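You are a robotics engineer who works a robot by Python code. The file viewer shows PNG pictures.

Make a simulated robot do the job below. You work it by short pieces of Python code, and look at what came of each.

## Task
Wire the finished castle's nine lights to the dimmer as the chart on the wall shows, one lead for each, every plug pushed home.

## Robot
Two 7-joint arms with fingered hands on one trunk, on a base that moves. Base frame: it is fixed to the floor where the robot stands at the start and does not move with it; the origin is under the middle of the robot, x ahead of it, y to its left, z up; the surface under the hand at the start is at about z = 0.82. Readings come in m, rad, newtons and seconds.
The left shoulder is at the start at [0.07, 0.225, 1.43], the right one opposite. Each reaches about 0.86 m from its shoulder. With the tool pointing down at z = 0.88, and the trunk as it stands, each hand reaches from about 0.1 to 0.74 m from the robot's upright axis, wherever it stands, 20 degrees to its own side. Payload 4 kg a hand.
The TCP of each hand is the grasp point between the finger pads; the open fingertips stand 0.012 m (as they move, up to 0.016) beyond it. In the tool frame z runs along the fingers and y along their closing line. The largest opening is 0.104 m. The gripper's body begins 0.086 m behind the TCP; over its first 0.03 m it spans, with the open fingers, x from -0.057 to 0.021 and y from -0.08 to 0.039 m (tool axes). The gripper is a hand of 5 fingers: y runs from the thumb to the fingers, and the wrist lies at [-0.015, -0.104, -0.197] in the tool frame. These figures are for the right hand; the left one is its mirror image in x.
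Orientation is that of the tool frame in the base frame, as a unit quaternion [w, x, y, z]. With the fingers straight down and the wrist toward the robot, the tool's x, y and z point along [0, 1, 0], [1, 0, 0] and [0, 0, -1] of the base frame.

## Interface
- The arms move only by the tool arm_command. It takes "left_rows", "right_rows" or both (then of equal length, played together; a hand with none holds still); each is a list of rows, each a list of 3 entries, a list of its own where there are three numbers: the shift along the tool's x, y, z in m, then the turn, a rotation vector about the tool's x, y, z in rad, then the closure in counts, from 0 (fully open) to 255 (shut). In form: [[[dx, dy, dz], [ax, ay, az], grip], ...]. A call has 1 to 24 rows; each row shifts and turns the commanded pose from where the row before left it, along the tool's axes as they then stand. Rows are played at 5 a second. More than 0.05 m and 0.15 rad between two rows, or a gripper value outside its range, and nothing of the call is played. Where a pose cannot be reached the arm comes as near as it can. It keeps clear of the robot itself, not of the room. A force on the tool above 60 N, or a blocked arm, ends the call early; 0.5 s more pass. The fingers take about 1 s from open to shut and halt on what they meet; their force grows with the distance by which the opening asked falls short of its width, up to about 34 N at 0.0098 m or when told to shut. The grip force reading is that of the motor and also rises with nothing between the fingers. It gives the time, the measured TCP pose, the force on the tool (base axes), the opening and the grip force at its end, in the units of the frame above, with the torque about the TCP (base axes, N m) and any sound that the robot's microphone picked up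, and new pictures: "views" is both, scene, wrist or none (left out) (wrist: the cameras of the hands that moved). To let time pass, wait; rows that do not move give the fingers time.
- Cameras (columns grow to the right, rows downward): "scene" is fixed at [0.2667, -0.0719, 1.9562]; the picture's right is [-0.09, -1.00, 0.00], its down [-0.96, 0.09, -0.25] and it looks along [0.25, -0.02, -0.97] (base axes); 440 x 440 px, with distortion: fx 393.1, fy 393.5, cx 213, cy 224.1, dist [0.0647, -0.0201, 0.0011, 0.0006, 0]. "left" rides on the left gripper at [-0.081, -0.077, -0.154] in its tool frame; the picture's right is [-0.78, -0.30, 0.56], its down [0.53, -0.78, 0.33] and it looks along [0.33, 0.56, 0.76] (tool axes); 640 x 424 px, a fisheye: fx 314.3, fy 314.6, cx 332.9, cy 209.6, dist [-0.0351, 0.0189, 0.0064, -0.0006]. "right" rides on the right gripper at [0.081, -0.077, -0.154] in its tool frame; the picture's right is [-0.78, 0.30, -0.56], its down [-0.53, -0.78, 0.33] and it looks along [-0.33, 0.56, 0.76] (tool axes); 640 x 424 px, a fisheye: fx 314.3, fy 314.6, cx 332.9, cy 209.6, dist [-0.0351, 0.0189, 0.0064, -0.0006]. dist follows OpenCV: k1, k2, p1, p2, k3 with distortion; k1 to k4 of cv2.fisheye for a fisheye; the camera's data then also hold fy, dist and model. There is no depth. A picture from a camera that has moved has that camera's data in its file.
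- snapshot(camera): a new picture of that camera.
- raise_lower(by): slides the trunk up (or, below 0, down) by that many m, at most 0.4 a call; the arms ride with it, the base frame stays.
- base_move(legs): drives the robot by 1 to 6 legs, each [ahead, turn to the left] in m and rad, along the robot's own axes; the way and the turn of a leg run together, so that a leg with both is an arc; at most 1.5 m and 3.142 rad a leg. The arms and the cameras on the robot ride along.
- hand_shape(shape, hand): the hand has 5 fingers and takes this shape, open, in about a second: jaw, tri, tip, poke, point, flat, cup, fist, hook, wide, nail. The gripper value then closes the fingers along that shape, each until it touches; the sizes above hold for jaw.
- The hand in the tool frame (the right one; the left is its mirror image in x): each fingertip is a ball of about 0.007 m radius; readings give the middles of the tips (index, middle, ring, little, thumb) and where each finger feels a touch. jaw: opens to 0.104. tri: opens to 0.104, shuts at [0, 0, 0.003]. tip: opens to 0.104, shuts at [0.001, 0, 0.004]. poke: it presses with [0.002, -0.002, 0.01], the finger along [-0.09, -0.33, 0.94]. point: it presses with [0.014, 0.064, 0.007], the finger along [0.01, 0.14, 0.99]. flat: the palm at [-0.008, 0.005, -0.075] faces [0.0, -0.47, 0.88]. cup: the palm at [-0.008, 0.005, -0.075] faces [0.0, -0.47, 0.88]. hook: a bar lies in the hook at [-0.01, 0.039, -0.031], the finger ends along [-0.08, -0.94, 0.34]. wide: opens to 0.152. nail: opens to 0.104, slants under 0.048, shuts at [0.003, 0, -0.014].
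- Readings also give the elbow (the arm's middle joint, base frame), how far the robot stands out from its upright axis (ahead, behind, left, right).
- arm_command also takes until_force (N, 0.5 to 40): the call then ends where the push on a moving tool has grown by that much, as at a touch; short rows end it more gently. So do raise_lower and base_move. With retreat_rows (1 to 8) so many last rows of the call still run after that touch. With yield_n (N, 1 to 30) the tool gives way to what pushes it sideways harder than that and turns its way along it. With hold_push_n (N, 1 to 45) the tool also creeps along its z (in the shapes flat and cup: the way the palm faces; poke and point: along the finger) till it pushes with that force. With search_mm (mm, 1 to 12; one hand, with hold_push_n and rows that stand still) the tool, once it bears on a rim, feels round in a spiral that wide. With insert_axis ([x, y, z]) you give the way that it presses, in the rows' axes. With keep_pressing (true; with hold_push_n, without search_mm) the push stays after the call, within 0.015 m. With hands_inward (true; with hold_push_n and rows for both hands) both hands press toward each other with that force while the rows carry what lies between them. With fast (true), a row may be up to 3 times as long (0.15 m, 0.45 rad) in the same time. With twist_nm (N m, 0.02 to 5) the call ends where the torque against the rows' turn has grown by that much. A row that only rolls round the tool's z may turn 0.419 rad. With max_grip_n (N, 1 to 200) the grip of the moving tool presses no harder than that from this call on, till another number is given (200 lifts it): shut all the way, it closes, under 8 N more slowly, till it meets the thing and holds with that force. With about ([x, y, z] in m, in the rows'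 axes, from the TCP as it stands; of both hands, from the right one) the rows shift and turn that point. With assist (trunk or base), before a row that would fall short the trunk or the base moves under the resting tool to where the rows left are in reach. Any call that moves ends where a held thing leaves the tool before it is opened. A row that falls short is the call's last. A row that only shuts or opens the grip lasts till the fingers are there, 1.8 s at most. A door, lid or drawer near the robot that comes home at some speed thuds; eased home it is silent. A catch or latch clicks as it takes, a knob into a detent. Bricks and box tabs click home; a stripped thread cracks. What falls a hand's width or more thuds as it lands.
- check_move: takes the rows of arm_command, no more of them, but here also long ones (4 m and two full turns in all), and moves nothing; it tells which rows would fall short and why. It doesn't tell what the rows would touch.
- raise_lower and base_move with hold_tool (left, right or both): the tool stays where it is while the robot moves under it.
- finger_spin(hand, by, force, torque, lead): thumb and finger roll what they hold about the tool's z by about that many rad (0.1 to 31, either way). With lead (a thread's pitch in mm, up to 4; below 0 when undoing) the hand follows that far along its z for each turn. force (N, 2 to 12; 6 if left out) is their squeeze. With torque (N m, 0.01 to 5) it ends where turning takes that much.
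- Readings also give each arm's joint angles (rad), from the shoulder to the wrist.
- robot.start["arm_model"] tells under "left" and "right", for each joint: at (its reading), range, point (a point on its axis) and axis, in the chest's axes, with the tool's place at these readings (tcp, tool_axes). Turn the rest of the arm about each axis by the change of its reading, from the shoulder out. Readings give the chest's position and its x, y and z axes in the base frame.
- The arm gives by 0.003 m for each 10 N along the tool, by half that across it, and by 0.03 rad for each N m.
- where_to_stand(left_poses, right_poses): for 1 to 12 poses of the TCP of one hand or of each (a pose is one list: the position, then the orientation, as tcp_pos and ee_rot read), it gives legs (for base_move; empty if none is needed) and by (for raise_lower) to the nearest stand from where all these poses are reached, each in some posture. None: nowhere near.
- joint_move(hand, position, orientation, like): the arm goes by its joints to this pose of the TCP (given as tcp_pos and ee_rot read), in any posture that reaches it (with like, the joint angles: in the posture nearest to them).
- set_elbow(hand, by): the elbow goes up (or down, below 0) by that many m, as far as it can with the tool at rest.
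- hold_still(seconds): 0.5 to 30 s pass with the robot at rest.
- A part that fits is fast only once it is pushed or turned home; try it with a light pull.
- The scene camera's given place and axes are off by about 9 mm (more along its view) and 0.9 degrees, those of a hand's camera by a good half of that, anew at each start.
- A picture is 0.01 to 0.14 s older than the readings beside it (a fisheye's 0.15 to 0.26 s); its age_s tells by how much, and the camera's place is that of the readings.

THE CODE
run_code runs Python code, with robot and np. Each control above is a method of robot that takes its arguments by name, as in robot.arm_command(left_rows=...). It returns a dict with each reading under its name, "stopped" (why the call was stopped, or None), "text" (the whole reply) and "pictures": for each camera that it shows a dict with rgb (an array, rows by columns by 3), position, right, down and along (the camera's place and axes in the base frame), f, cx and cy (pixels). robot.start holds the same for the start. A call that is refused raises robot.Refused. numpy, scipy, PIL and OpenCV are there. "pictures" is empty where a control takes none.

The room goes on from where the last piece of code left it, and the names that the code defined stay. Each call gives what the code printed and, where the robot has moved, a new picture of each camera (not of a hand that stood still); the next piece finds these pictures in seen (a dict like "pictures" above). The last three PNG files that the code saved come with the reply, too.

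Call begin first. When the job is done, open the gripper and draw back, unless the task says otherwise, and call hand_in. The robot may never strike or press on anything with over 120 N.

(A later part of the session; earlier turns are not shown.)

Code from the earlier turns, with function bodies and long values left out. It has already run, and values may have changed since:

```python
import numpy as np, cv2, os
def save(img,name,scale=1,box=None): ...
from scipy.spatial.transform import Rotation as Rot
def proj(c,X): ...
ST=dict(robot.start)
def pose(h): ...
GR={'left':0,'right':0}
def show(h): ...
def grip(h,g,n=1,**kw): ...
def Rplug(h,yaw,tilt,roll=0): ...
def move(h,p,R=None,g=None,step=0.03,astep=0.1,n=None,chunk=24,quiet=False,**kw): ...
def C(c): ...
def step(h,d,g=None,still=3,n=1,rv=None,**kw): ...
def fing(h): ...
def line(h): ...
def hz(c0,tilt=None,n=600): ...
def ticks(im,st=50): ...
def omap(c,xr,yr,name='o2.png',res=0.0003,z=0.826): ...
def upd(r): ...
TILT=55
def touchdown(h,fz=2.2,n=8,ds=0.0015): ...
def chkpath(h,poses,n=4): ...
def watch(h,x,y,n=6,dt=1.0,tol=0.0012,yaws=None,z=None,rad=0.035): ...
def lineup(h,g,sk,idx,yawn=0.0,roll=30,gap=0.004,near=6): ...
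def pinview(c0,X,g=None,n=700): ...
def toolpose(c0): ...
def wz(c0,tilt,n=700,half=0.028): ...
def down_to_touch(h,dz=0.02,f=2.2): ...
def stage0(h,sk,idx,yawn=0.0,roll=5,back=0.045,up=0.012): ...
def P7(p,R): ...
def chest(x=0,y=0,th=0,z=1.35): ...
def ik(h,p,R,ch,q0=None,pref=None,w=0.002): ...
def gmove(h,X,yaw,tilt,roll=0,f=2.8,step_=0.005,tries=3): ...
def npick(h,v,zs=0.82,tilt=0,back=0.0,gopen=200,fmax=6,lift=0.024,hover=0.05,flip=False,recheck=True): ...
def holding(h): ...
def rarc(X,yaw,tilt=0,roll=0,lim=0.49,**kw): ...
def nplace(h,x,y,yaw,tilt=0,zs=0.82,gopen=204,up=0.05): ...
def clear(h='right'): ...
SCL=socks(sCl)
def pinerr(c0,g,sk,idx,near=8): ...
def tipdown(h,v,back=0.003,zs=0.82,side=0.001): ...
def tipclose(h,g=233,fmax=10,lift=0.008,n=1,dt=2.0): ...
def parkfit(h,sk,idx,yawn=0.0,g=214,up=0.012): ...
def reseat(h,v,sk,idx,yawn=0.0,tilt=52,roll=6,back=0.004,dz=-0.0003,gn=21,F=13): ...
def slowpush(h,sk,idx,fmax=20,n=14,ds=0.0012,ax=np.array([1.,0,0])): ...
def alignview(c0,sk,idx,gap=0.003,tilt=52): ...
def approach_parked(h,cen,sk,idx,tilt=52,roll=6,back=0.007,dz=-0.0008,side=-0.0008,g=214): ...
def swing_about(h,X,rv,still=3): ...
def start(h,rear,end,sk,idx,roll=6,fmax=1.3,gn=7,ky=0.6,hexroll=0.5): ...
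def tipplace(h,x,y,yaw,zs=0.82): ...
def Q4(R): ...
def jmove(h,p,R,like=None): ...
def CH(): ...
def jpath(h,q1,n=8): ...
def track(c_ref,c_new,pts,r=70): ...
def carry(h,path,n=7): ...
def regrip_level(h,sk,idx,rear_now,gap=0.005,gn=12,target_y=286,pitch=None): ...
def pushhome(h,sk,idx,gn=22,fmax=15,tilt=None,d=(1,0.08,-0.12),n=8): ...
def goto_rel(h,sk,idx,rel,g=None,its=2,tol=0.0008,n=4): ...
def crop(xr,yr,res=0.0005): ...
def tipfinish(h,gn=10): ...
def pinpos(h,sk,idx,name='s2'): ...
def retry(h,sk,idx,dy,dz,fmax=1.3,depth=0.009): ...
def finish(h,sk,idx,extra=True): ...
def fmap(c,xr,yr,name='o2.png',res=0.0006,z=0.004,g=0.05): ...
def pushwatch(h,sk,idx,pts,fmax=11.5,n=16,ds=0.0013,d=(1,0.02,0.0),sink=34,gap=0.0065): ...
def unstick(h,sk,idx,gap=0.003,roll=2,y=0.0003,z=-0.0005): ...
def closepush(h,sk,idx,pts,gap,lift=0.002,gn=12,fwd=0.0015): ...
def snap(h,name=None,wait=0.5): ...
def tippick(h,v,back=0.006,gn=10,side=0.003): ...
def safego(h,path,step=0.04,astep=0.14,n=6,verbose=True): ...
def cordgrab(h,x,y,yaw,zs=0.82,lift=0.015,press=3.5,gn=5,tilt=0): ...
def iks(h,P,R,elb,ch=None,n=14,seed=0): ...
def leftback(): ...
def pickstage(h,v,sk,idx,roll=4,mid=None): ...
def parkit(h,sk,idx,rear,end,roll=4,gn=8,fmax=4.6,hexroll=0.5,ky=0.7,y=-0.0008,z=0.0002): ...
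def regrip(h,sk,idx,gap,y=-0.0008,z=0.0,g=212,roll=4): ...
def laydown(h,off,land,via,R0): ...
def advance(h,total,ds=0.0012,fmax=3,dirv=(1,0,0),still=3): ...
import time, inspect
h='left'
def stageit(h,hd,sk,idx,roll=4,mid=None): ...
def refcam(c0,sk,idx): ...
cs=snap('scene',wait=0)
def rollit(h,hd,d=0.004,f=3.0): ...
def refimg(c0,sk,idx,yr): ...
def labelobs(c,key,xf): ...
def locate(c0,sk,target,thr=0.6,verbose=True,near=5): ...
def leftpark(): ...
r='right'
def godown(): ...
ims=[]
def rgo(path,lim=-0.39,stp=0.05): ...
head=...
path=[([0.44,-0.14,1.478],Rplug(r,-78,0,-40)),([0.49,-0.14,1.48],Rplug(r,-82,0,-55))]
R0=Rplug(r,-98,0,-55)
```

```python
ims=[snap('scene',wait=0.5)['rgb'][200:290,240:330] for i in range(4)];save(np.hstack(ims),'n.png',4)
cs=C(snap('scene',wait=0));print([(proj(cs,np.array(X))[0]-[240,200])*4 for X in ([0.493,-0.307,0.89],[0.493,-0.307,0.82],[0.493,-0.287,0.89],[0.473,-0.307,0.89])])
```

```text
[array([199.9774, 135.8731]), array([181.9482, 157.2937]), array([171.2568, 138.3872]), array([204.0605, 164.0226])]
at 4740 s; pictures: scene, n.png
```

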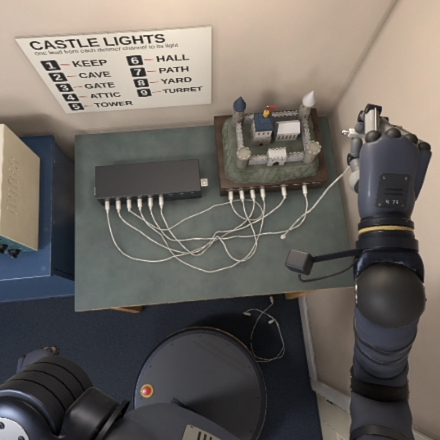

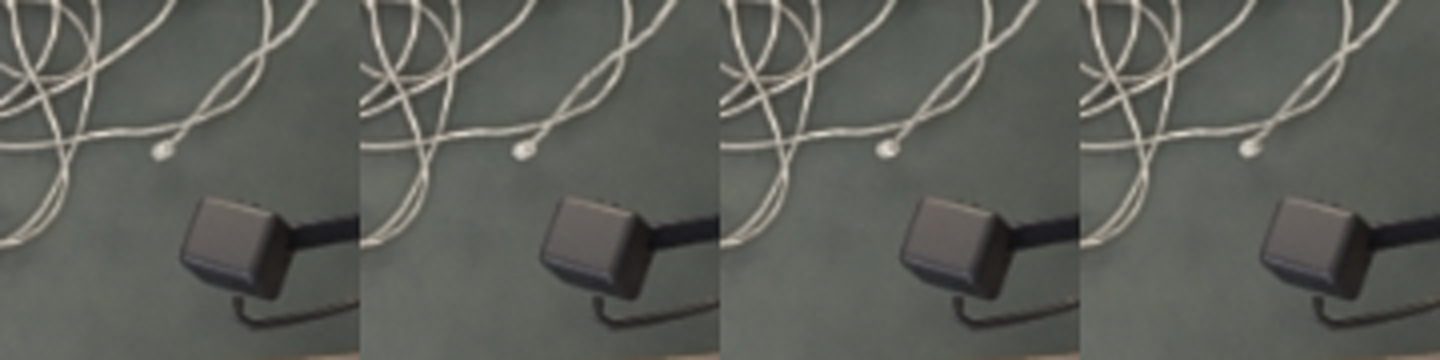

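```python
ims=[]
def sc(): ims.append(snap('scene',wait=0.5)['rgb'][190:310,220:340])
move(r,[0.51,-0.315,1.465],R0,step=0.004,quiet=True);upd(robot.hold_still(seconds=2));sc()
move(r,[0.51,-0.315,1.425],R0,step=0.006,quiet=True);sc()
move(r,[0.485,-0.305,1.395],R0,step=0.006,quiet=True);sc()
ok=rgo([([0.45,-0.29,1.365],Rplug(r,-95,0,-45))]);sc();print(ok,holding(r))
save(np.hstack(ims),'n.png',3)
```

```text
lowered [0.0806, -0.3504, 1.1785]
   right elbow [0.0669, -0.3888, 1.1915] wrist [ 0.236 -0.284  1.431] cam [ 0.294 -0.193  1.42 ] tcp [ 0.449 -0.288  1.365]
True True
at 4759 s; pictures: scene, right, n.png
```

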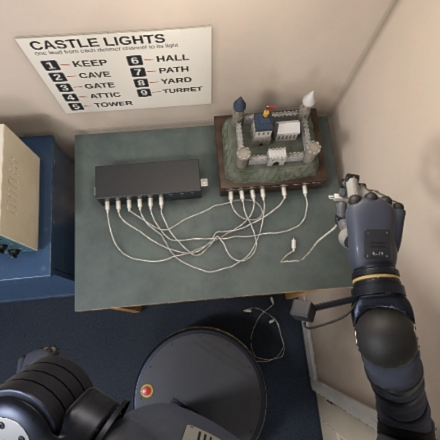

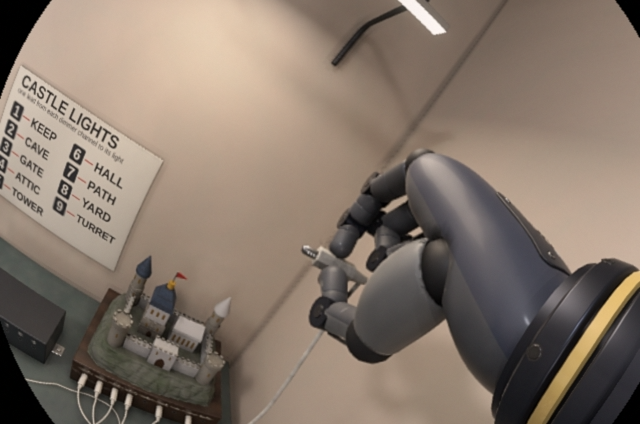

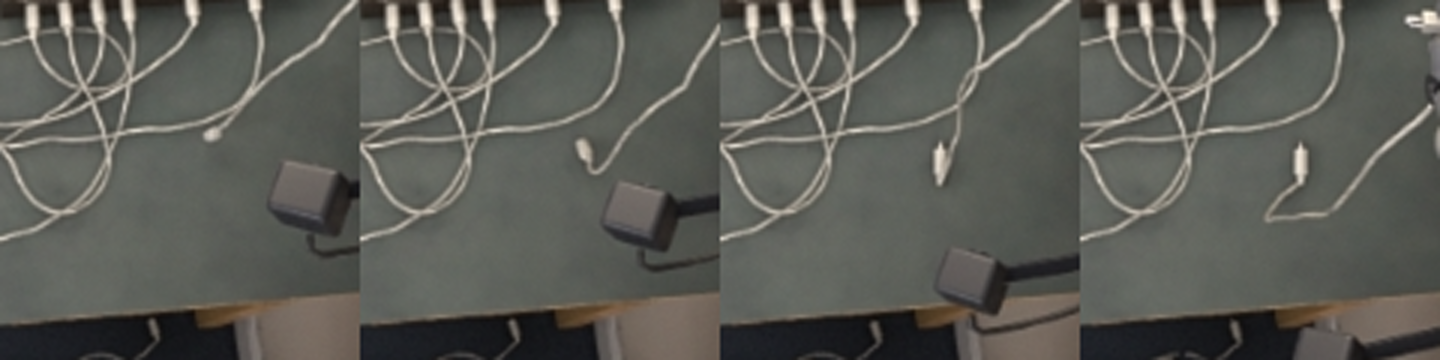

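```python
mid=[([0.41,-0.23,1.29],Rplug(r,-85,0,-25)),([0.39,-0.13,1.19],Rplug(r,-78,0,-10)),([0.39,-0.03,1.08],Rplug(r,-70,0,0))]
for X,yaw in [([0.555,-0.045],-90),([0.555,-0.045],-75),([0.555,-0.045],-60),([0.39,0.05],-60),([0.39,0.0],-60)]:
    path=mid+[([(0.39+X[0])/2,X[1]/2-0.015,0.94],Rplug(r,(yaw-70)/2,0,0)),(X+[0.812],Rplug(r,yaw,0,0))]
    t=chkpath(r,path,n=4);print(X,yaw,t[:170].replace('\n',' '))
print(rgo(mid[:2]),holding(r))
```

```text
[0.555, -0.045] -90 right hand would fall short: row 17, 18, 19, 20 (row 17: the arm would meet the robot's body; short by 0.026 m and 0.035 rad; the last pose is in reach with the trunk mov
[0.555, -0.045] -75 right hand would fall short: row 17, 18, 19, 20 (row 17: the arm would meet the robot's body; short by 0.014 m and 0.0 rad; the last pose is in reach with the trunk moved
[0.555, -0.045] -60 right hand would fall short: row 17, 18, 19, 20 (row 17: the arm would meet the robot's body; short by 0.006 m and 0.0 rad; the last pose is in reach with the trunk moved
[0.39, 0.05] -60 right hand would fall short: row 18, 19, 20 (row 18: the arm would meet the robot's body; short by 0.011 m and 0.0 rad; the last pose is in reach with the trunk moved by 
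[0.39, 0.0] -60 right hand would fall short: row 20 (row 20: the arm would meet the robot's body; short by 0.02 m and 0.017 rad; the last pose is in reach with the trunk moved by -0.05 m
  lowered [0.0839, -0.2934, 1.1591]
   right elbow [0.0777, -0.3223, 1.162] wrist [ 0.235 -0.261  1.423] cam [ 0.269 -0.161  1.396] tcp [ 0.411 -0.229  1.289]
   right elbow [0.0872, -0.3553, 1.1832] wrist [ 0.26  -0.174  1.367] cam [ 0.273 -0.074  1.328] tcp [ 0.39  -0.132  1.191]
True True
at 4772 s; pictures: scene, right
```

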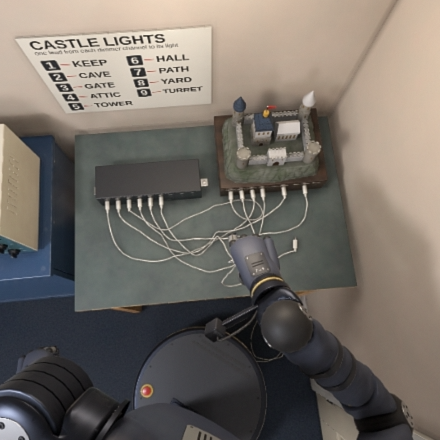

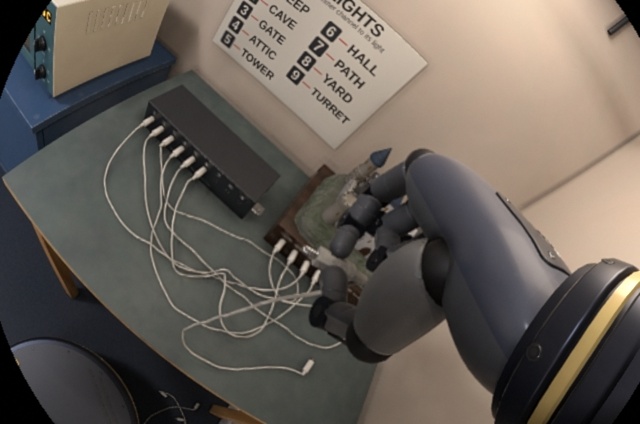

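```python
print(rgo([([0.42,-0.03,1.16],Rplug(r,-72,0,0))]))
upd(robot.raise_lower(by=-0.13));print(holding(r))
for yaw in (-120,-105,-90,-75):
    path=[([0.49,-0.02,0.94],Rplug(r,(yaw-70)/2,0,0)),([0.555,-0.045,0.845],Rplug(r,yaw,0,0))]
    t=chkpath(r,path+[([0.555,-0.045,0.81],Rplug(r,yaw,0,0))],n=4);print(yaw,t[:120].replace('\n',' '))
    if t.startswith('every'): break
print(rgo(path),holding(r))
c=snap(r,'N1');omap(c,(0.34,0.66),(-0.2,0.15),res=0.0005)
```

```text
right elbow [0.1671, -0.3101, 1.2281] wrist [ 0.325 -0.075  1.358] cam [0.321 0.025 1.314] tcp [ 0.42  -0.029  1.161]
True
True
-120 right hand would fall short: row 5, 6, 7, 8 (row 5: the arm would meet the robot's body; short by 0.029 m and 0.105 rad;
-105 right hand would fall short: row 6, 7, 8, 9, 10, 11, 12 (row 6: the arm would meet the robot's body; short by 0.02 m and
-90 right hand would fall short: row 6, 7, 8, 12 (row 6: the arm would meet the robot's body; short by 0.009 m and 0.017 rad
-75 right hand would fall short: row 7, 8, 11, 12 (row 7: the arm would meet the robot's body; short by 0.016 m and 0.0 rad;
   right elbow [0.2008, -0.3058, 1.1439] wrist [ 0.397 -0.066  1.137] cam [0.393 0.034 1.094] tcp [ 0.492 -0.02   0.94 ]
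!! right hand out of reach, approached as far as the arm can: row 1 (row 1: the arm would meet the robot's body; short by 0.013 m and 0.0 rad)
   right elbow [0.2055, -0.2761, 1.1354] wrist [ 0.438 -0.081  1.074] cam [0.438 0.019 1.031] tcp [ 0.534 -0.038  0.877]
False True
at 4789 s; pictures: scene, right, left, o2.png
```

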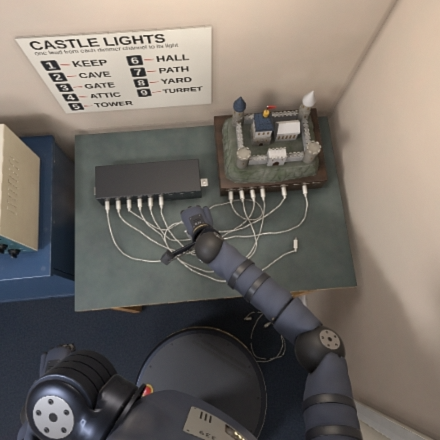

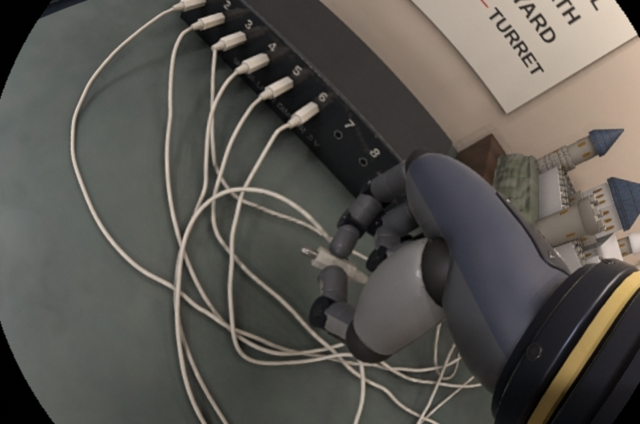

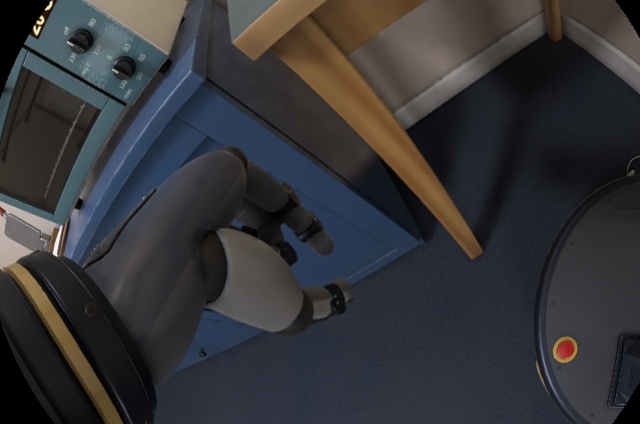

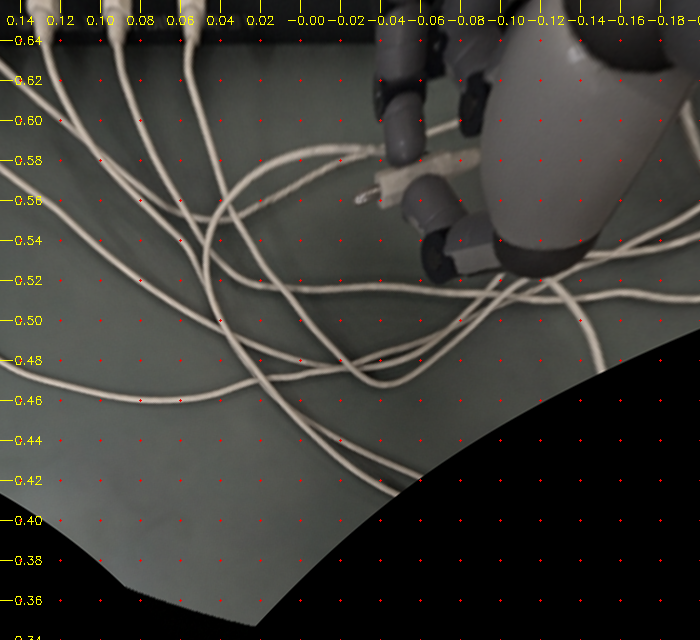

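```python
rgo([([0.53,-0.05,0.93],Rplug(r,-65,0,0))])
upd(robot.raise_lower(by=-0.075));clear(r)
for yaw in (-75,-60,-50):
    t=chkpath(r,[([0.552,-0.055,0.835],Rplug(r,yaw,0,0)),([0.552,-0.055,0.81],Rplug(r,yaw,0,0))],n=4);print(yaw,t[:120].replace('\n',' '))
    if t.startswith('every'): break
if t.startswith('every'):
    nplace(r,0.55,-0.055,yaw,gopen=200,up=0.06);show(r)
    c=snap(r,'N1',wait=1);omap(c,(0.34,0.66),(-0.2,0.15),res=0.0005)
```

```text
right elbow [0.211, -0.3095, 1.1641] wrist [ 0.442 -0.108  1.13 ] cam [ 0.426 -0.01   1.087] tcp [ 0.53  -0.052  0.932]
   right elbow [0.2134, -0.3099, 1.0895] wrist [ 0.444 -0.108  1.054] cam [ 0.427 -0.009  1.011] tcp [ 0.531 -0.051  0.857]
-75 every row is in reach right fingertips at the last pose, as now bent (base frame): [[0.559, -0.048, 0.824], [0.551, -0.0
  p [ 0.552  -0.0567  0.8153] F [0.25, -0.24, 1.12] T [0.0, 0.0, 0.01] w 0.0056 gf 6.3 
  touch [[0.0025, 0.004, -0.0107], None, None, None, [0.0018, -0.0053, -0.01]]
right t=4804.8 p [ 0.551  -0.0549  0.8762] F [-0.1  0.1  0. ] w 0.0226 gf 0.0 elb [ 0.2165 -0.2938  1.0941] out [0.546, 0.296, 0.466, 0.308] stop None
at 4807 s; pictures: scene, right, left, o2.png
```

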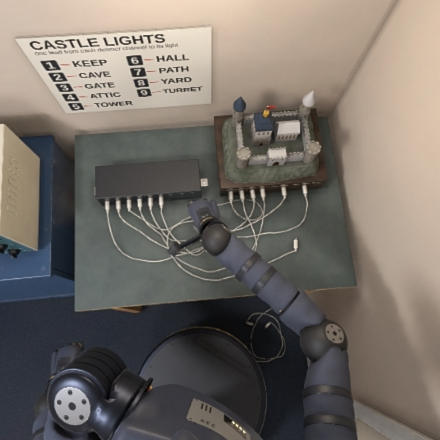

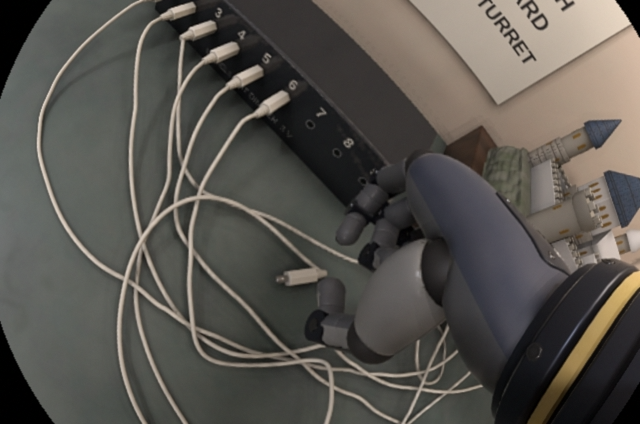

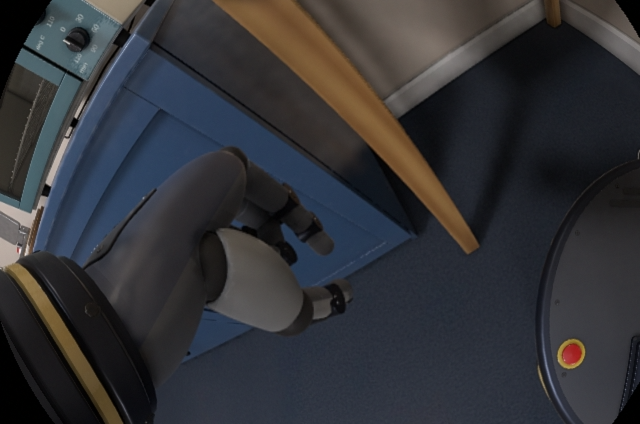

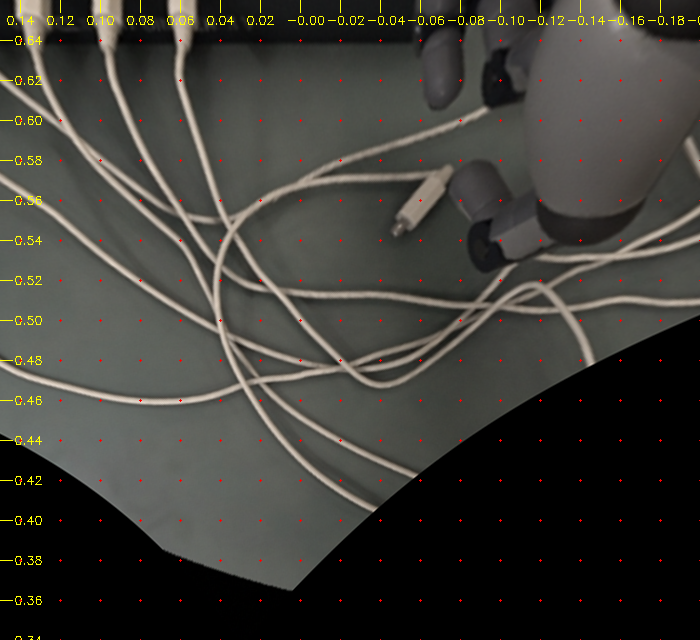

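```python
def rightpark():
    upd(robot.raise_lower(by=1.432-ST['chest position'][2]))
    z=max(pose(r)[0][2],0.98)
    return rgo([([0.40,-0.18,z],Rplug(r,-90,0,0)),([0.26,-0.29,0.98],Rplug(r,-100,0,0)),([0.20,-0.32,0.935],Rplug(r,-105,0,0))])
def leftto(x,y,yaw,chest=1.27):
    if not leftback(): return False
    ok=safego(h,[([0.44,-0.12,0.98],Rplug(h,25,25,0))],verbose=False)
    p=pose(h)[0];d=ST['chest position'][2]-chest
    ok=ok and safego(h,[([0.45,-0.2,0.93+d],Rplug(h,yaw,TILT,0))],verbose=False)
    if not ok: return False
    upd(robot.raise_lower(by=-d));clear(h)
    return safego(h,[([x-0.012,y,0.885],Rplug(h,yaw,TILT,0))])
print(rightpark());print(leftto(0.48,-0.335,-5))
if ST['left_elbow'][2]>1.0: upd(robot.set_elbow(hand=h,by=0.96-ST['left_elbow'][2]));clear(h)
c,d,ok=watch(h,0.48,-0.335);omap(c,(0.34,0.58),(-0.44,-0.2),res=0.0004);print(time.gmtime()[3:5],ST['left_shape'],GR)
```

```text
lowered [0.1239, -0.396, 1.2362]
  lowered [0.0676, -0.3868, 1.1835]
   right elbow [0.0676, -0.3868, 1.1835] wrist [ 0.295 -0.196  1.271] cam [ 0.322 -0.1    1.228] tcp [ 0.399 -0.181  1.074]
  lowered [0.0109, -0.3419, 1.1332]
   right elbow [-0.1372, -0.3837, 1.1493] wrist [ 0.156 -0.286  1.176] cam [ 0.199 -0.197  1.133] tcp [ 0.26  -0.289  0.978]
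   right elbow [-0.2054, -0.3833, 1.1764] wrist [ 0.094 -0.304  1.131] cam [ 0.146 -0.219  1.088] tcp [ 0.199 -0.318  0.935]
True
[0.275 0.25  0.875] left hand would fall short: row 4 (row 4: the arm would meet the robot's body; short by 0.006 m and 0.0 rad; another posture of the arm reaches the last pose; with assist the robot looks for a place from which the rows are in reach)
left fingertips at the last
   left elbow [-0.076, 0.2598, 1.2704] wrist [0.136 0.318 1.047] cam [0.163 0.222 1.005] tcp [0.239 0.302 0.85 ]
False
!! left hand out of reach, approached as far as the arm can: row 1
   left elbow [-0.076, 0.2598, 1.2704] wrist [0.136 0.318 1.048] cam [0.163 0.221 1.005] tcp [0.239 0.302 0.85 ]
  t 4834 match 0.00 0.5150 -0.3000 -180
  t 4835 match 0.00 0.5500 -0.2650 -180
  t 4837 match 0.00 0.5850 -0.2300 -180
  t 4839 match 0.00 0.6200 -0.1950 -180
  t 4840 match 0.00 0.6550 -0.1600 -180
  t 4842 match 0.00 0.6900 -0.1250 -180
(10, 34) tip {'left': 212, 'right': 200}
at 4843 s; pictures: scene, right, left, o2.png
```

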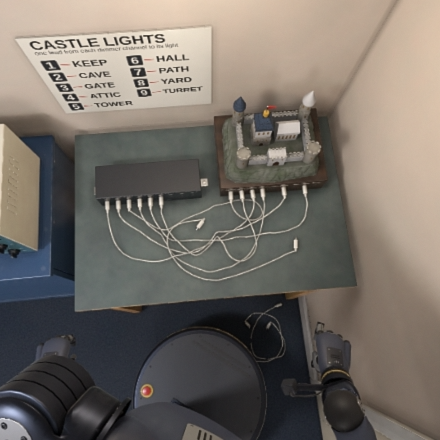

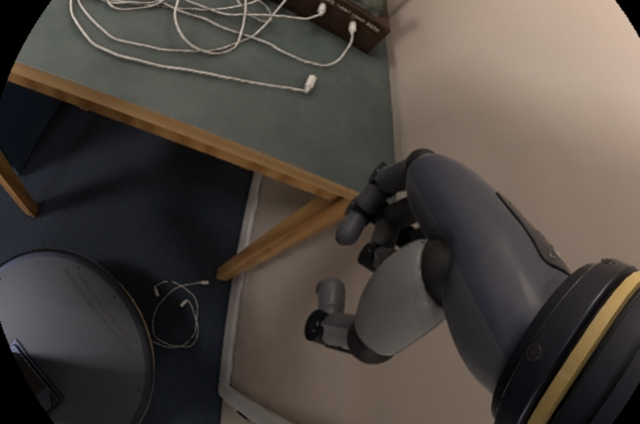

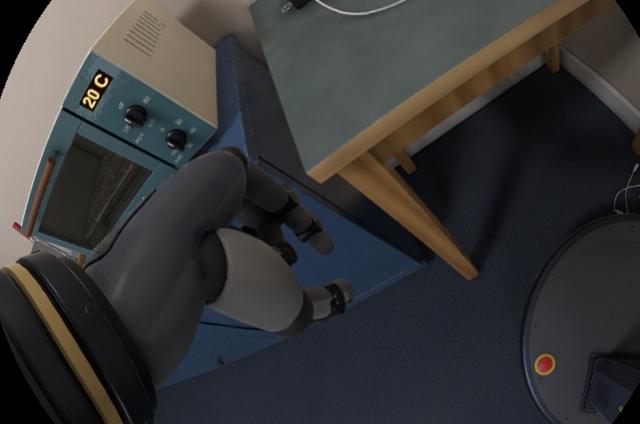

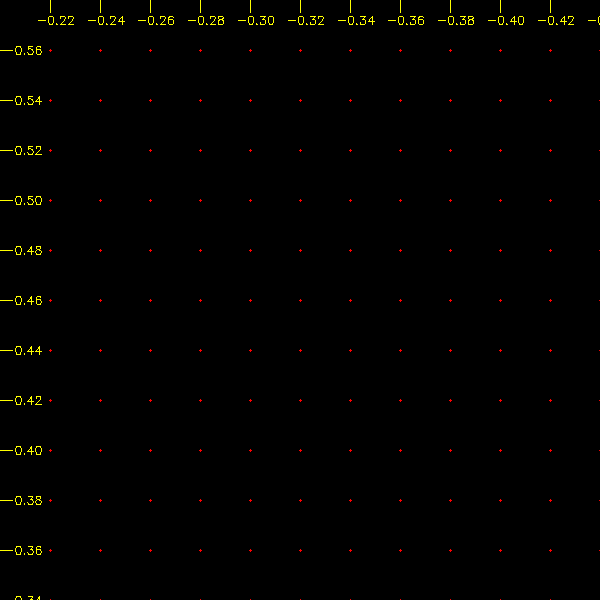

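```python
def leftback():
    h='left'
    ok=safego(h,[([0.25,0.32,0.89],Rplug(h,90,0,0)),([0.31,0.27,0.92],Rplug(h,88,0,0)),([0.37,0.16,0.94],Rplug(h,78,0,0)),([0.42,0.02,0.96],Rplug(h,60,0,0))],verbose=False);clear(h);return ok
ok=leftto(0.48,-0.335,-5);print(ok)
if ok:
    if ST['left_elbow'][2]>1.0: upd(robot.set_elbow(hand=h,by=0.96-ST['left_elbow'][2]));clear(h)
    c,d,ok=watch(h,0.48,-0.335);omap(c,(0.34,0.58),(-0.44,-0.2),res=0.0004)
```

```text
left elbow [0.1069, 0.2969, 1.1507] wrist [0.336 0.084 1.157] cam [ 0.311 -0.012  1.113] tcp [0.418 0.02  0.959]
   left elbow [0.2808, 0.2147, 0.9572] wrist [ 0.309 -0.082  1.058] cam [ 0.287 -0.108  0.955] tcp [ 0.452 -0.2    0.933]
   left elbow [0.2965, 0.0859, 0.9609] wrist [ 0.326 -0.218  1.011] cam [ 0.304 -0.243  0.907] tcp [ 0.469 -0.335  0.885]
True
  t 4861 match 0.87 0.4915 -0.3370 -18
  t 4863 match 0.87 0.4910 -0.3370 -18
at 4863 s; pictures: scene, right, left, o2.png
```

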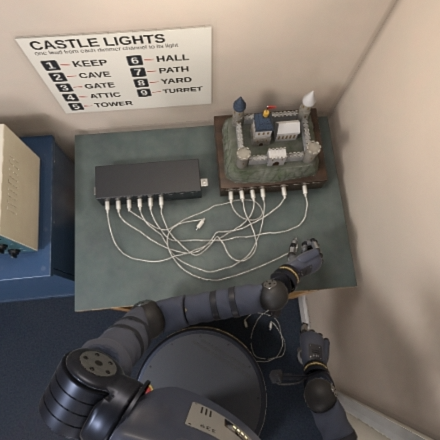

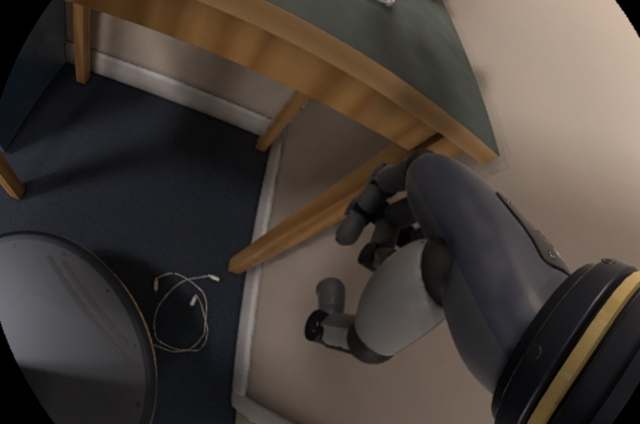

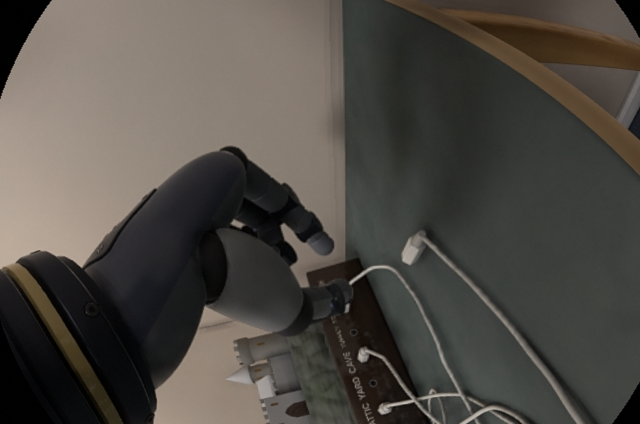

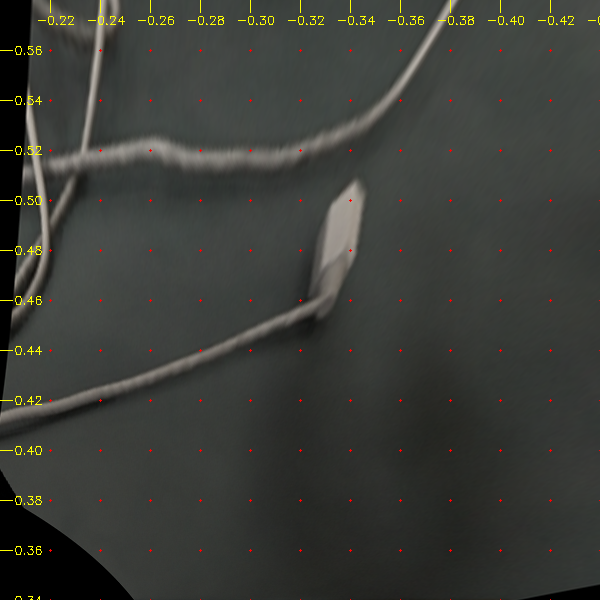

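```python
def toedge(hd,y=-0.27,mid=None):
    grip(h,255,2);p=pose(h)[0]
    path=[(p+[0,0,0.02],Rplug(h,hd,TILT,0))]+(mid or [])+[([0.40,y-0.02,0.855],Rplug(h,-50,TILT,4)),([0.3468,y,0.842],Rplug(h,-80,TILT,7.3))]
    ok=carry(h,path,n=min(7,24//len(path)));clear(h);return ok
def edgeseat():
    p=pose(h)[0];step(h,[0,0,0.834-p[2]],n=3,still=2)
    touchdown(h,1.2,n=7,ds=0.001);ims=[ticks(hz(snap(h,wait=0))[0])]
    if not holding(h) or np.linalg.norm(ST[h+'_mean force'])<1.0: save(ims[0],'n.png');return False
    grip(h,255,3,max_grip_n=1.2)
    for i in range(7):
        step(h,[0,0,-0.001],still=3);line(h)
        if i>=2 and ST[h+'_mean force'][2]>2.5: break
    ims.append(ticks(hz(snap(h,wait=0))[0]));fing(h)
    step(h,[0,0,0.0008],still=2)
    grip(h,255,3,max_grip_n=4);grip(h,255,3,max_grip_n=11)
    if holding(h): step(h,[0.004,0,0.008],n=4,still=2);line(h)
    ims.append(ticks(hz(snap(h,'held',wait=0.5))[0]));fing(h);save(np.hstack(ims),'n.png');return holding(h)
def fromedge(sk,idx,roll=3):
    S=sk[idx]+[-0.058,0,0.010];p=pose(h)[0]
    path=[([0.41,p[1]*0.7+S[1]*0.3,0.87],Rplug(h,-45,TILT,5)),([0.51,p[1]*0.25+S[1]*0.75,0.885],Rplug(h,-10,TILT,roll)),(S,Rplug(h,0,TILT,roll))]
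    ok=carry(h,path);clear(h)
    if ST['left_elbow'][2]>1.02: upd(robot.set_elbow(hand=h,by=0.97-ST['left_elbow'][2]));clear(h)
    c=snap(h,'held',wait=0.5);save(ticks(hz(c)[0]),'z.png');return ok
def pickit(v):
    ok=tipdown(h,v,back=0.007,side=0.002);print(ok,tipdown.v)
    if not ok and np.linalg.norm(tipdown.v[:2]-v[:2])>0.009 and np.linalg.norm(tipdown.v[:2]-v[:2])<0.016:
        v=(v+tipdown.v)/2;v[4:]=0;ok=tipdown(h,v,back=0.007,side=0.002);print(ok,tipdown.v)
    if not ok and (pose(h)[0][2]>0.8325 or ST['short']): return False
    if np.linalg.norm(ST[h+'_mean force'])<2.0: touchdown(h,2.2,n=3,ds=0.0008)
    return tipfinish(h,10)
ok=pickit(np.array([0.487,-0.336,0.8265,np.radians(-13),0,0]))
if ok: print(toedge(-13))
```

```text
plug [ 0.4774 -0.3337  0.8265] [-9.1  0.  28.6] n [35] med 0.83
it has moved
False [ 0.4774 -0.3337  0.8265 -0.1584  0.      0.5   ]
plug [ 0.4787 -0.333   0.8265] [-9.2  0.  28.6] n [34] med 0.95
  p [ 0.4686 -0.329   0.8297] F [-0.07, -0.1, 0.0] T [0.02, 0.01, -0.01] w 0.0195 gf 0.0 
  p [ 0.4684 -0.3291  0.8292] F [0.22, 0.12, 1.89] T [0.01, -0.03, 0.02] w 0.0196 gf 0.1 
  tips [ 0.4686 -0.3461  0.8277] [ 0.4736 -0.3123  0.8273] [[-0.0035, 0.019, 0.0125], None, None, None, [-0.0032, -0.0217, 0.0117]]
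True [ 0.4787 -0.333   0.8265 -0.1614  0.      0.5   ]
  p [ 0.4686 -0.3307  0.8291] F [0.28, -0.01, 3.08] T [-0.04, -0.01, -0.05] w 0.0217 gf 5.3 
  tips [ 0.4676 -0.3441  0.8276] [ 0.471  -0.3211  0.829 ] [[-0.0026, 0.0112, 0.006], None, None, None, [-0.0013, -0.0037, 0.0021]]
  p [ 0.4675 -0.329   0.8311] F [-0.47, -0.1, 3.85] T [-0.05, -0.02, -0.03] w 0.0127 gf 10.0 
  p [ 0.4689 -0.329   0.8386] F [0.33, 0.17, 0.06] T [-0.01, 0.02, 0.02] w 0.0105 gf 4.6 
  w 0.0105 gf 4.6 idx [-0.0009, 0.0119, 0.0044] th [-0.0002, -0.0101, 0.0027] touch [[-0.002, 0.0072, 0.0041], None, None, None, [-0.0024, -0.0041, 0.0045]] F [0.33, 0.17, 0.06]
  w 0.0077 gf 4.6 idx [-0.0013, 0.0116, 0.0041] th [0.0006, -0.0099, 0.0037] touch [[-0.0019, 0.0069, 0.0054], None, None, None, [-0.0025, -0.0042, 0.0036]] F [0.25, -0.15, -0.26]
[1.278, 0.555, -2.162, 1.751, 0.75, 0.099, -0.951]
   left elbow [0.5007, 0.119, 1.1767] wrist [ 0.406 -0.106  0.98 ] cam [ 0.388 -0.088  0.874] tcp [ 0.345 -0.271  0.843]
True
at 4889 s; pictures: scene, left, f.png, n.png, z.png
```

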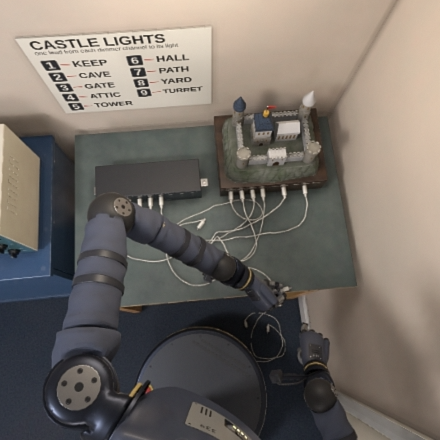

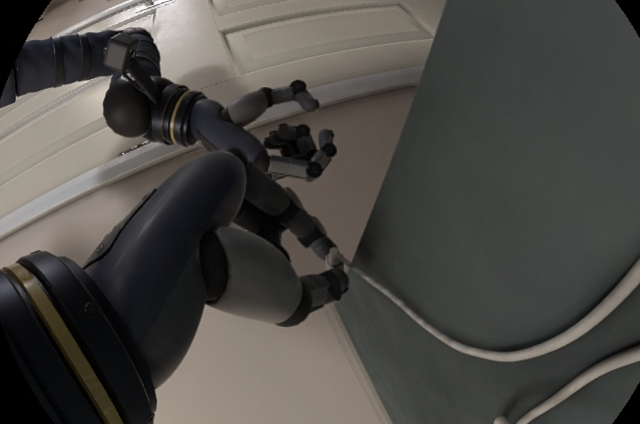

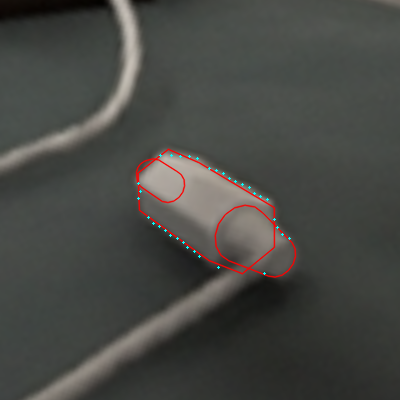

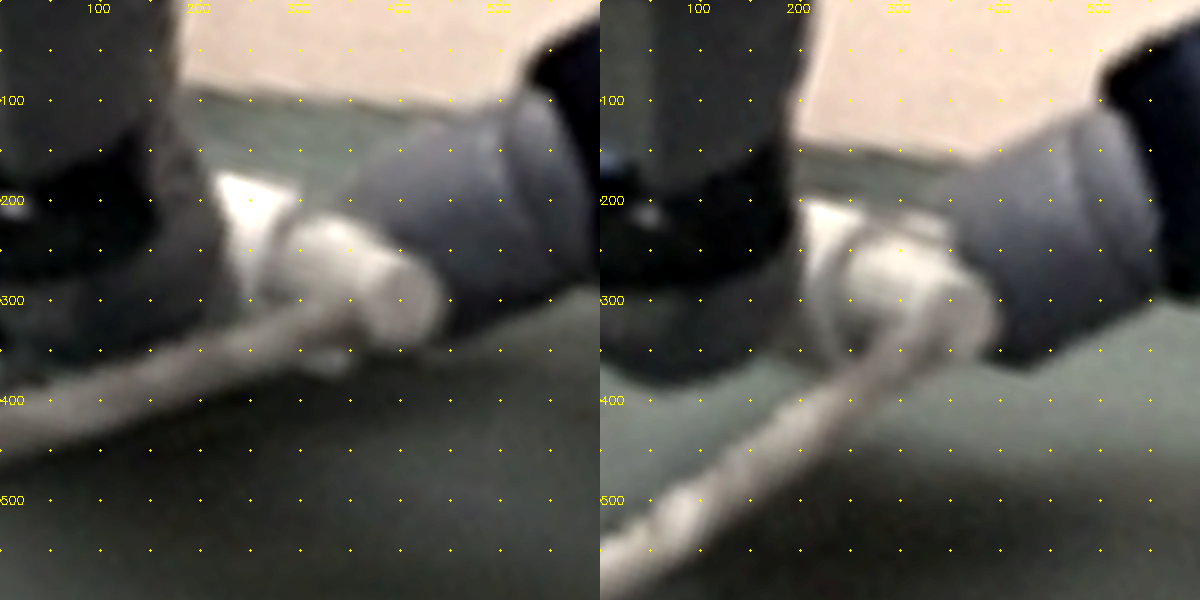

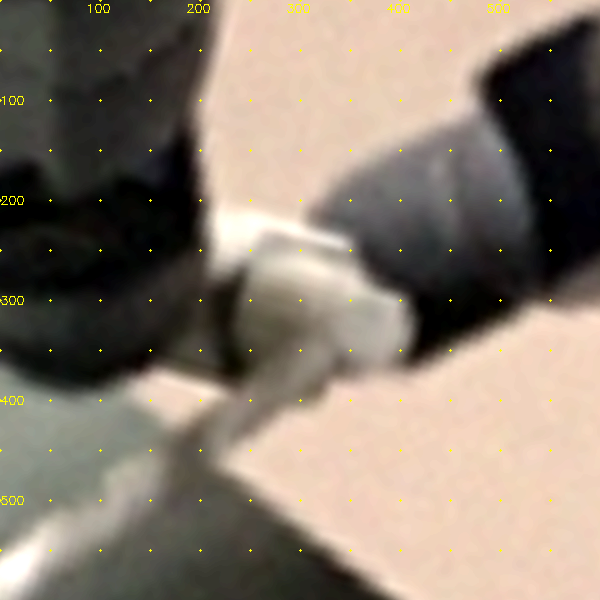

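```python
c=snap(h,wait=0);omap(c,(0.30,0.40),(-0.33,-0.18),res=0.00025,z=0.82);show(h)
print(edgeseat())
```

```text
left t=4888.8 p [ 0.3454 -0.2711  0.8427] F [ 0.3 -0.3 -0.7] w 0.0077 gf 4.6 elb [0.5007 0.119  1.1767] out [0.46, 0.27, 0.463, 0.509] stop None
  p [ 0.3463 -0.2703  0.8334] F [-0.2, -0.27, 0.3] T [0.02, -0.01, 0.0] w 0.0077 gf 5.1 
  p [ 0.3465 -0.2707  0.832 ] F [0.06, -0.02, -0.03] T [-0.01, 0.01, 0.02] w 0.0077 gf 4.5 
  p [ 0.3458 -0.2706  0.8313] F [-0.06, -0.6, 1.33] T [0.01, 0.02, 0.0] w 0.0077 gf 4.4 
  tips [ 0.3353 -0.2751  0.8265] [ 0.3563 -0.2722  0.8309] [[-0.0023, 0.0068, 0.0049], None, None, None, [-0.002, -0.0032, 0.0038]]
  p [ 0.3454 -0.2697  0.8299] F [0.34, 0.08, 1.22] T [-0.01, 0.01, -0.01] w 0.0104 gf 1.1 
  p [ 0.3462 -0.269   0.8289] F [0.33, 0.32, 1.48] T [0.06, -0.02, 0.01] w 0.0113 gf 1.7 
  p [ 0.3472 -0.2698  0.8267] F [-0.33, -0.1, 1.71] T [0.02, 0.01, 0.03] w 0.0119 gf 0.9 
  p [ 0.3466 -0.2687  0.8273] F [0.12, 0.12, 1.73] T [0.0, 0.02, -0.01] w 0.0119 gf 1.0 
  p [ 0.3466 -0.2685  0.8268] F [0.28, 0.63, 2.25] T [0.01, -0.03, 0.05] w 0.0119 gf 1.5 
  p [ 0.3468 -0.2693  0.825 ] F [0.17, 1.24, 3.65] T [0.0, -0.06, 0.03] w 0.0119 gf 1.0 
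  w 0.0119 gf 1.0 idx [-0.001, 0.0129, 0.0043] th [0.0016, -0.012, 0.0016] touch [[0.0003, 0.0065, 0.0043], None, None, None, [-0.0006, -0.014, 0.0095]] F [0.17, 1.24, 3.65]
  p [ 0.3497 -0.2697  0.8332] F [-0.08, -0.1, 0.02] T [-0.02, 0.02, 0.0] w 0.0093 gf 4.4 
  w 0.0094 gf 4.8 idx [-0.001, 0.012, 0.0038] th [-0.0007, -0.0107, 0.0034] touch [[-0.0001, 0.0082, 0.0028], None, None, None, [-0.0003, -0.0042, 0.0018]] F [-0.33, -0.1, -0.34]
True
at 4912 s; pictures: scene, left, o2.png, n.png
```

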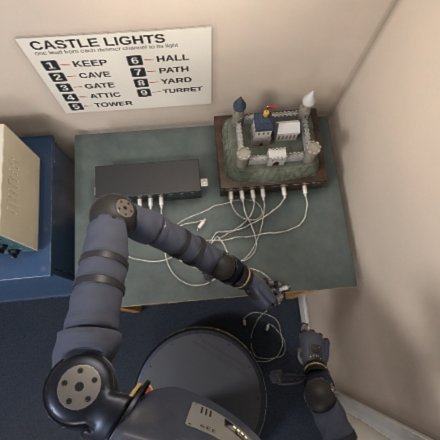

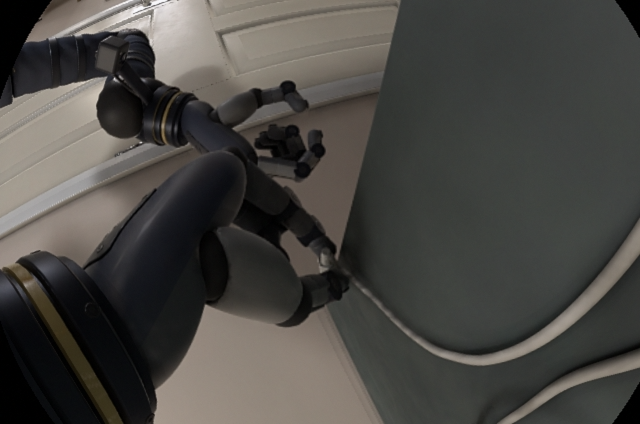

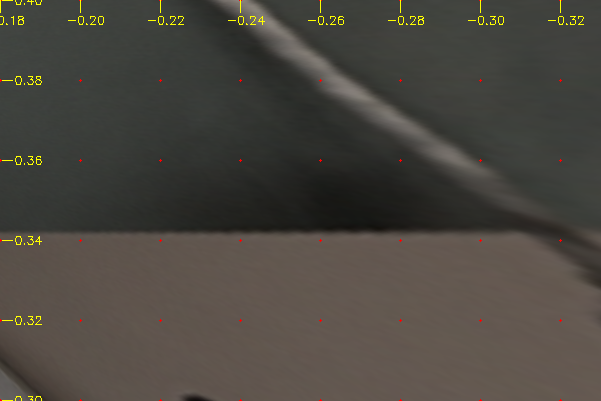

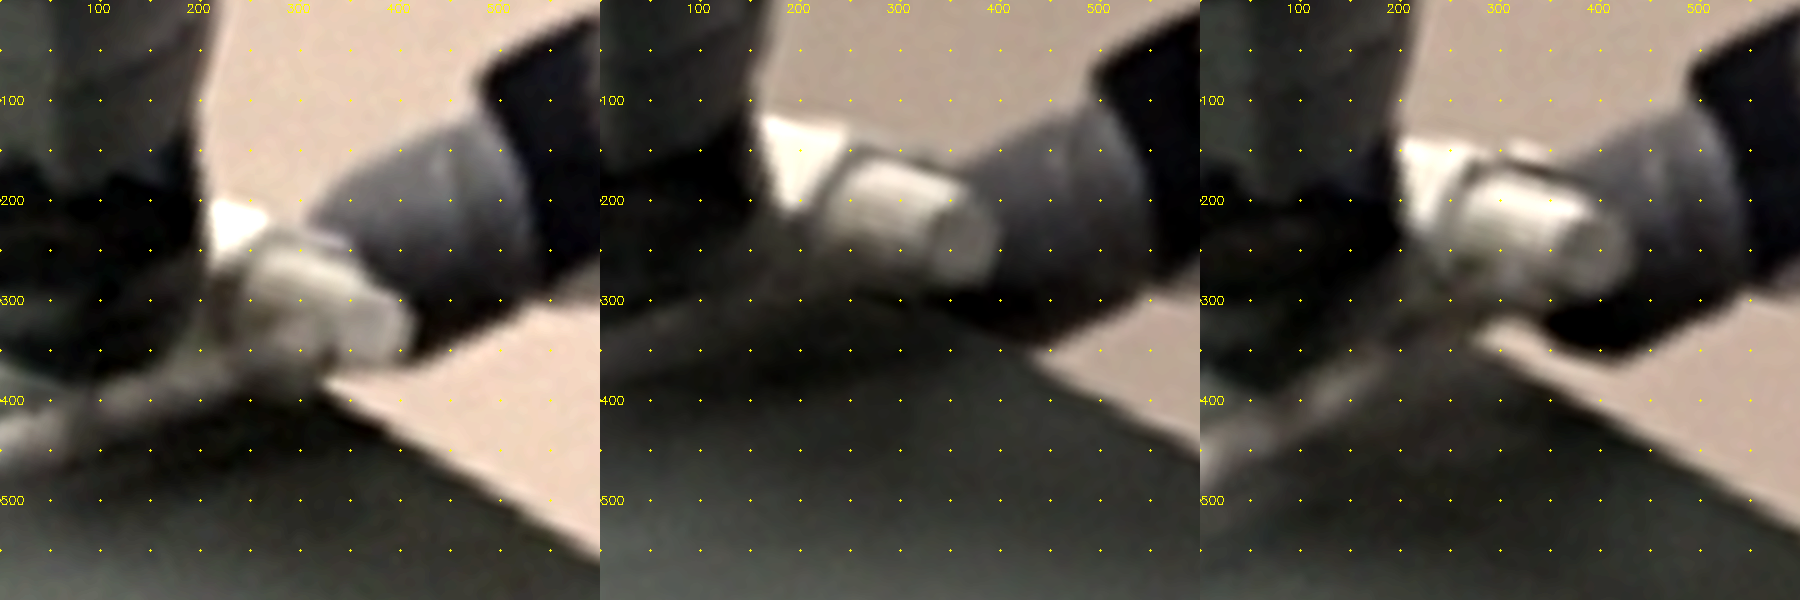

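```python
step(h,[-0.0035,0,0],still=1);step(h,[0,0,-0.005],n=2,still=2);line(h)
touchdown(h,0.8,n=6,ds=0.0008);ims=[ticks(hz(snap(h,wait=0))[0])]
grip(h,212,3);line(h)
step(h,[0,0,0.0022],n=2,still=3);line(h);ims.append(ticks(hz(snap(h,wait=0))[0]))
save(np.hstack(ims),'n.png');fing(h)
```

```text
p [ 0.3477 -0.2694  0.8292] F [0.22, 0.36, -0.06] T [-0.01, 0.04, 0.06] w 0.0099 gf 5.0 
  p [ 0.3478 -0.27    0.8268] F [0.41, 0.16, 0.39] T [-0.01, 0.01, 0.01] w 0.0099 gf 4.5 
  p [ 0.3478 -0.2699  0.8267] F [-0.01, 0.15, 0.67] T [0.0, -0.01, 0.01] w 0.0099 gf 5.2 
  p [ 0.3466 -0.2703  0.8264] F [0.21, 0.73, 1.47] T [0.02, -0.03, 0.02] w 0.0093 gf 9.2 
  tips [ 0.3357 -0.2748  0.8219] [ 0.3574 -0.2718  0.8275] [[-0.0009, 0.0075, 0.0039], None, None, None, [0.0006, -0.0067, 0.0049]]
  p [ 0.3466 -0.2704  0.8262] F [-0.08, -0.23, 0.52] T [0.04, 0.03, -0.02] w 0.0196 gf 0.1 
  p [ 0.3464 -0.2714  0.8287] F [-0.09, -0.23, 0.18] T [0.01, 0.01, -0.01] w 0.0175 gf 0.1 
  w 0.0175 gf 0.1 idx [-0.0003, 0.0157, 0.0044] th [-0.0001, -0.0162, 0.0035] touch None F [-0.09, -0.23, 0.18]
at 4924 s; pictures: scene, left, n.png
```

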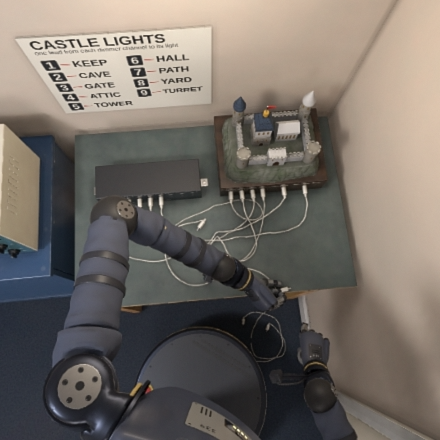

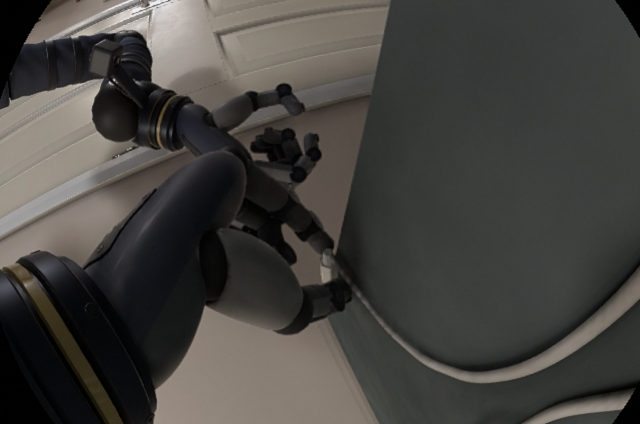

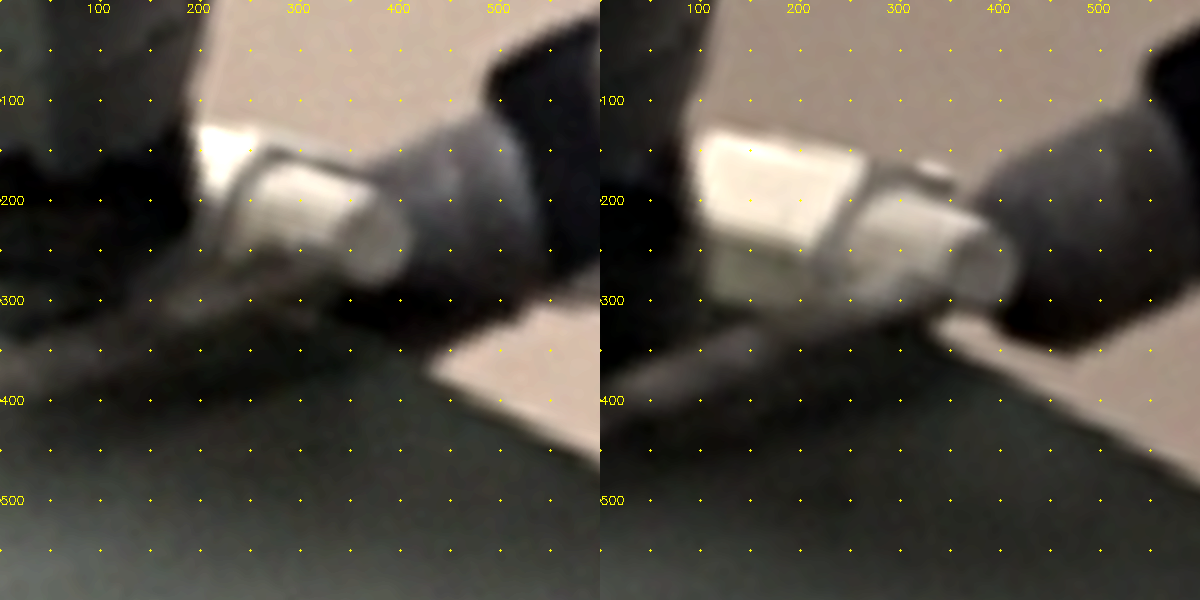

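```python
step(h,[0.0005,0,0.001],still=2)
grip(h,226,2,max_grip_n=4);grip(h,255,3);line(h);ims=[ticks(hz(snap(h,wait=0))[0])]
grip(h,255,3,max_grip_n=11)
if holding(h): step(h,[0.004,0,0.008],n=4,still=2);line(h)
ims.append(ticks(hz(snap(h,'held',wait=0.5))[0]));fing(h);save(np.hstack(ims),'n.png')
if holding(h): print(fromedge(SCL,8,roll=4));show(h)
```

```text
p [ 0.3474 -0.2702  0.8284] F [0.29, 0.06, 0.04] T [-0.01, 0.01, -0.01] w 0.0131 gf 3.8 
  w 0.0047 gf 0.3 idx [-0.001, 0.014, 0.0036] th [-0.0001, -0.0046, 0.0024] touch None F [-0.01, -0.1, 0.45]
at 4933 s; pictures: scene, left, n.png
```

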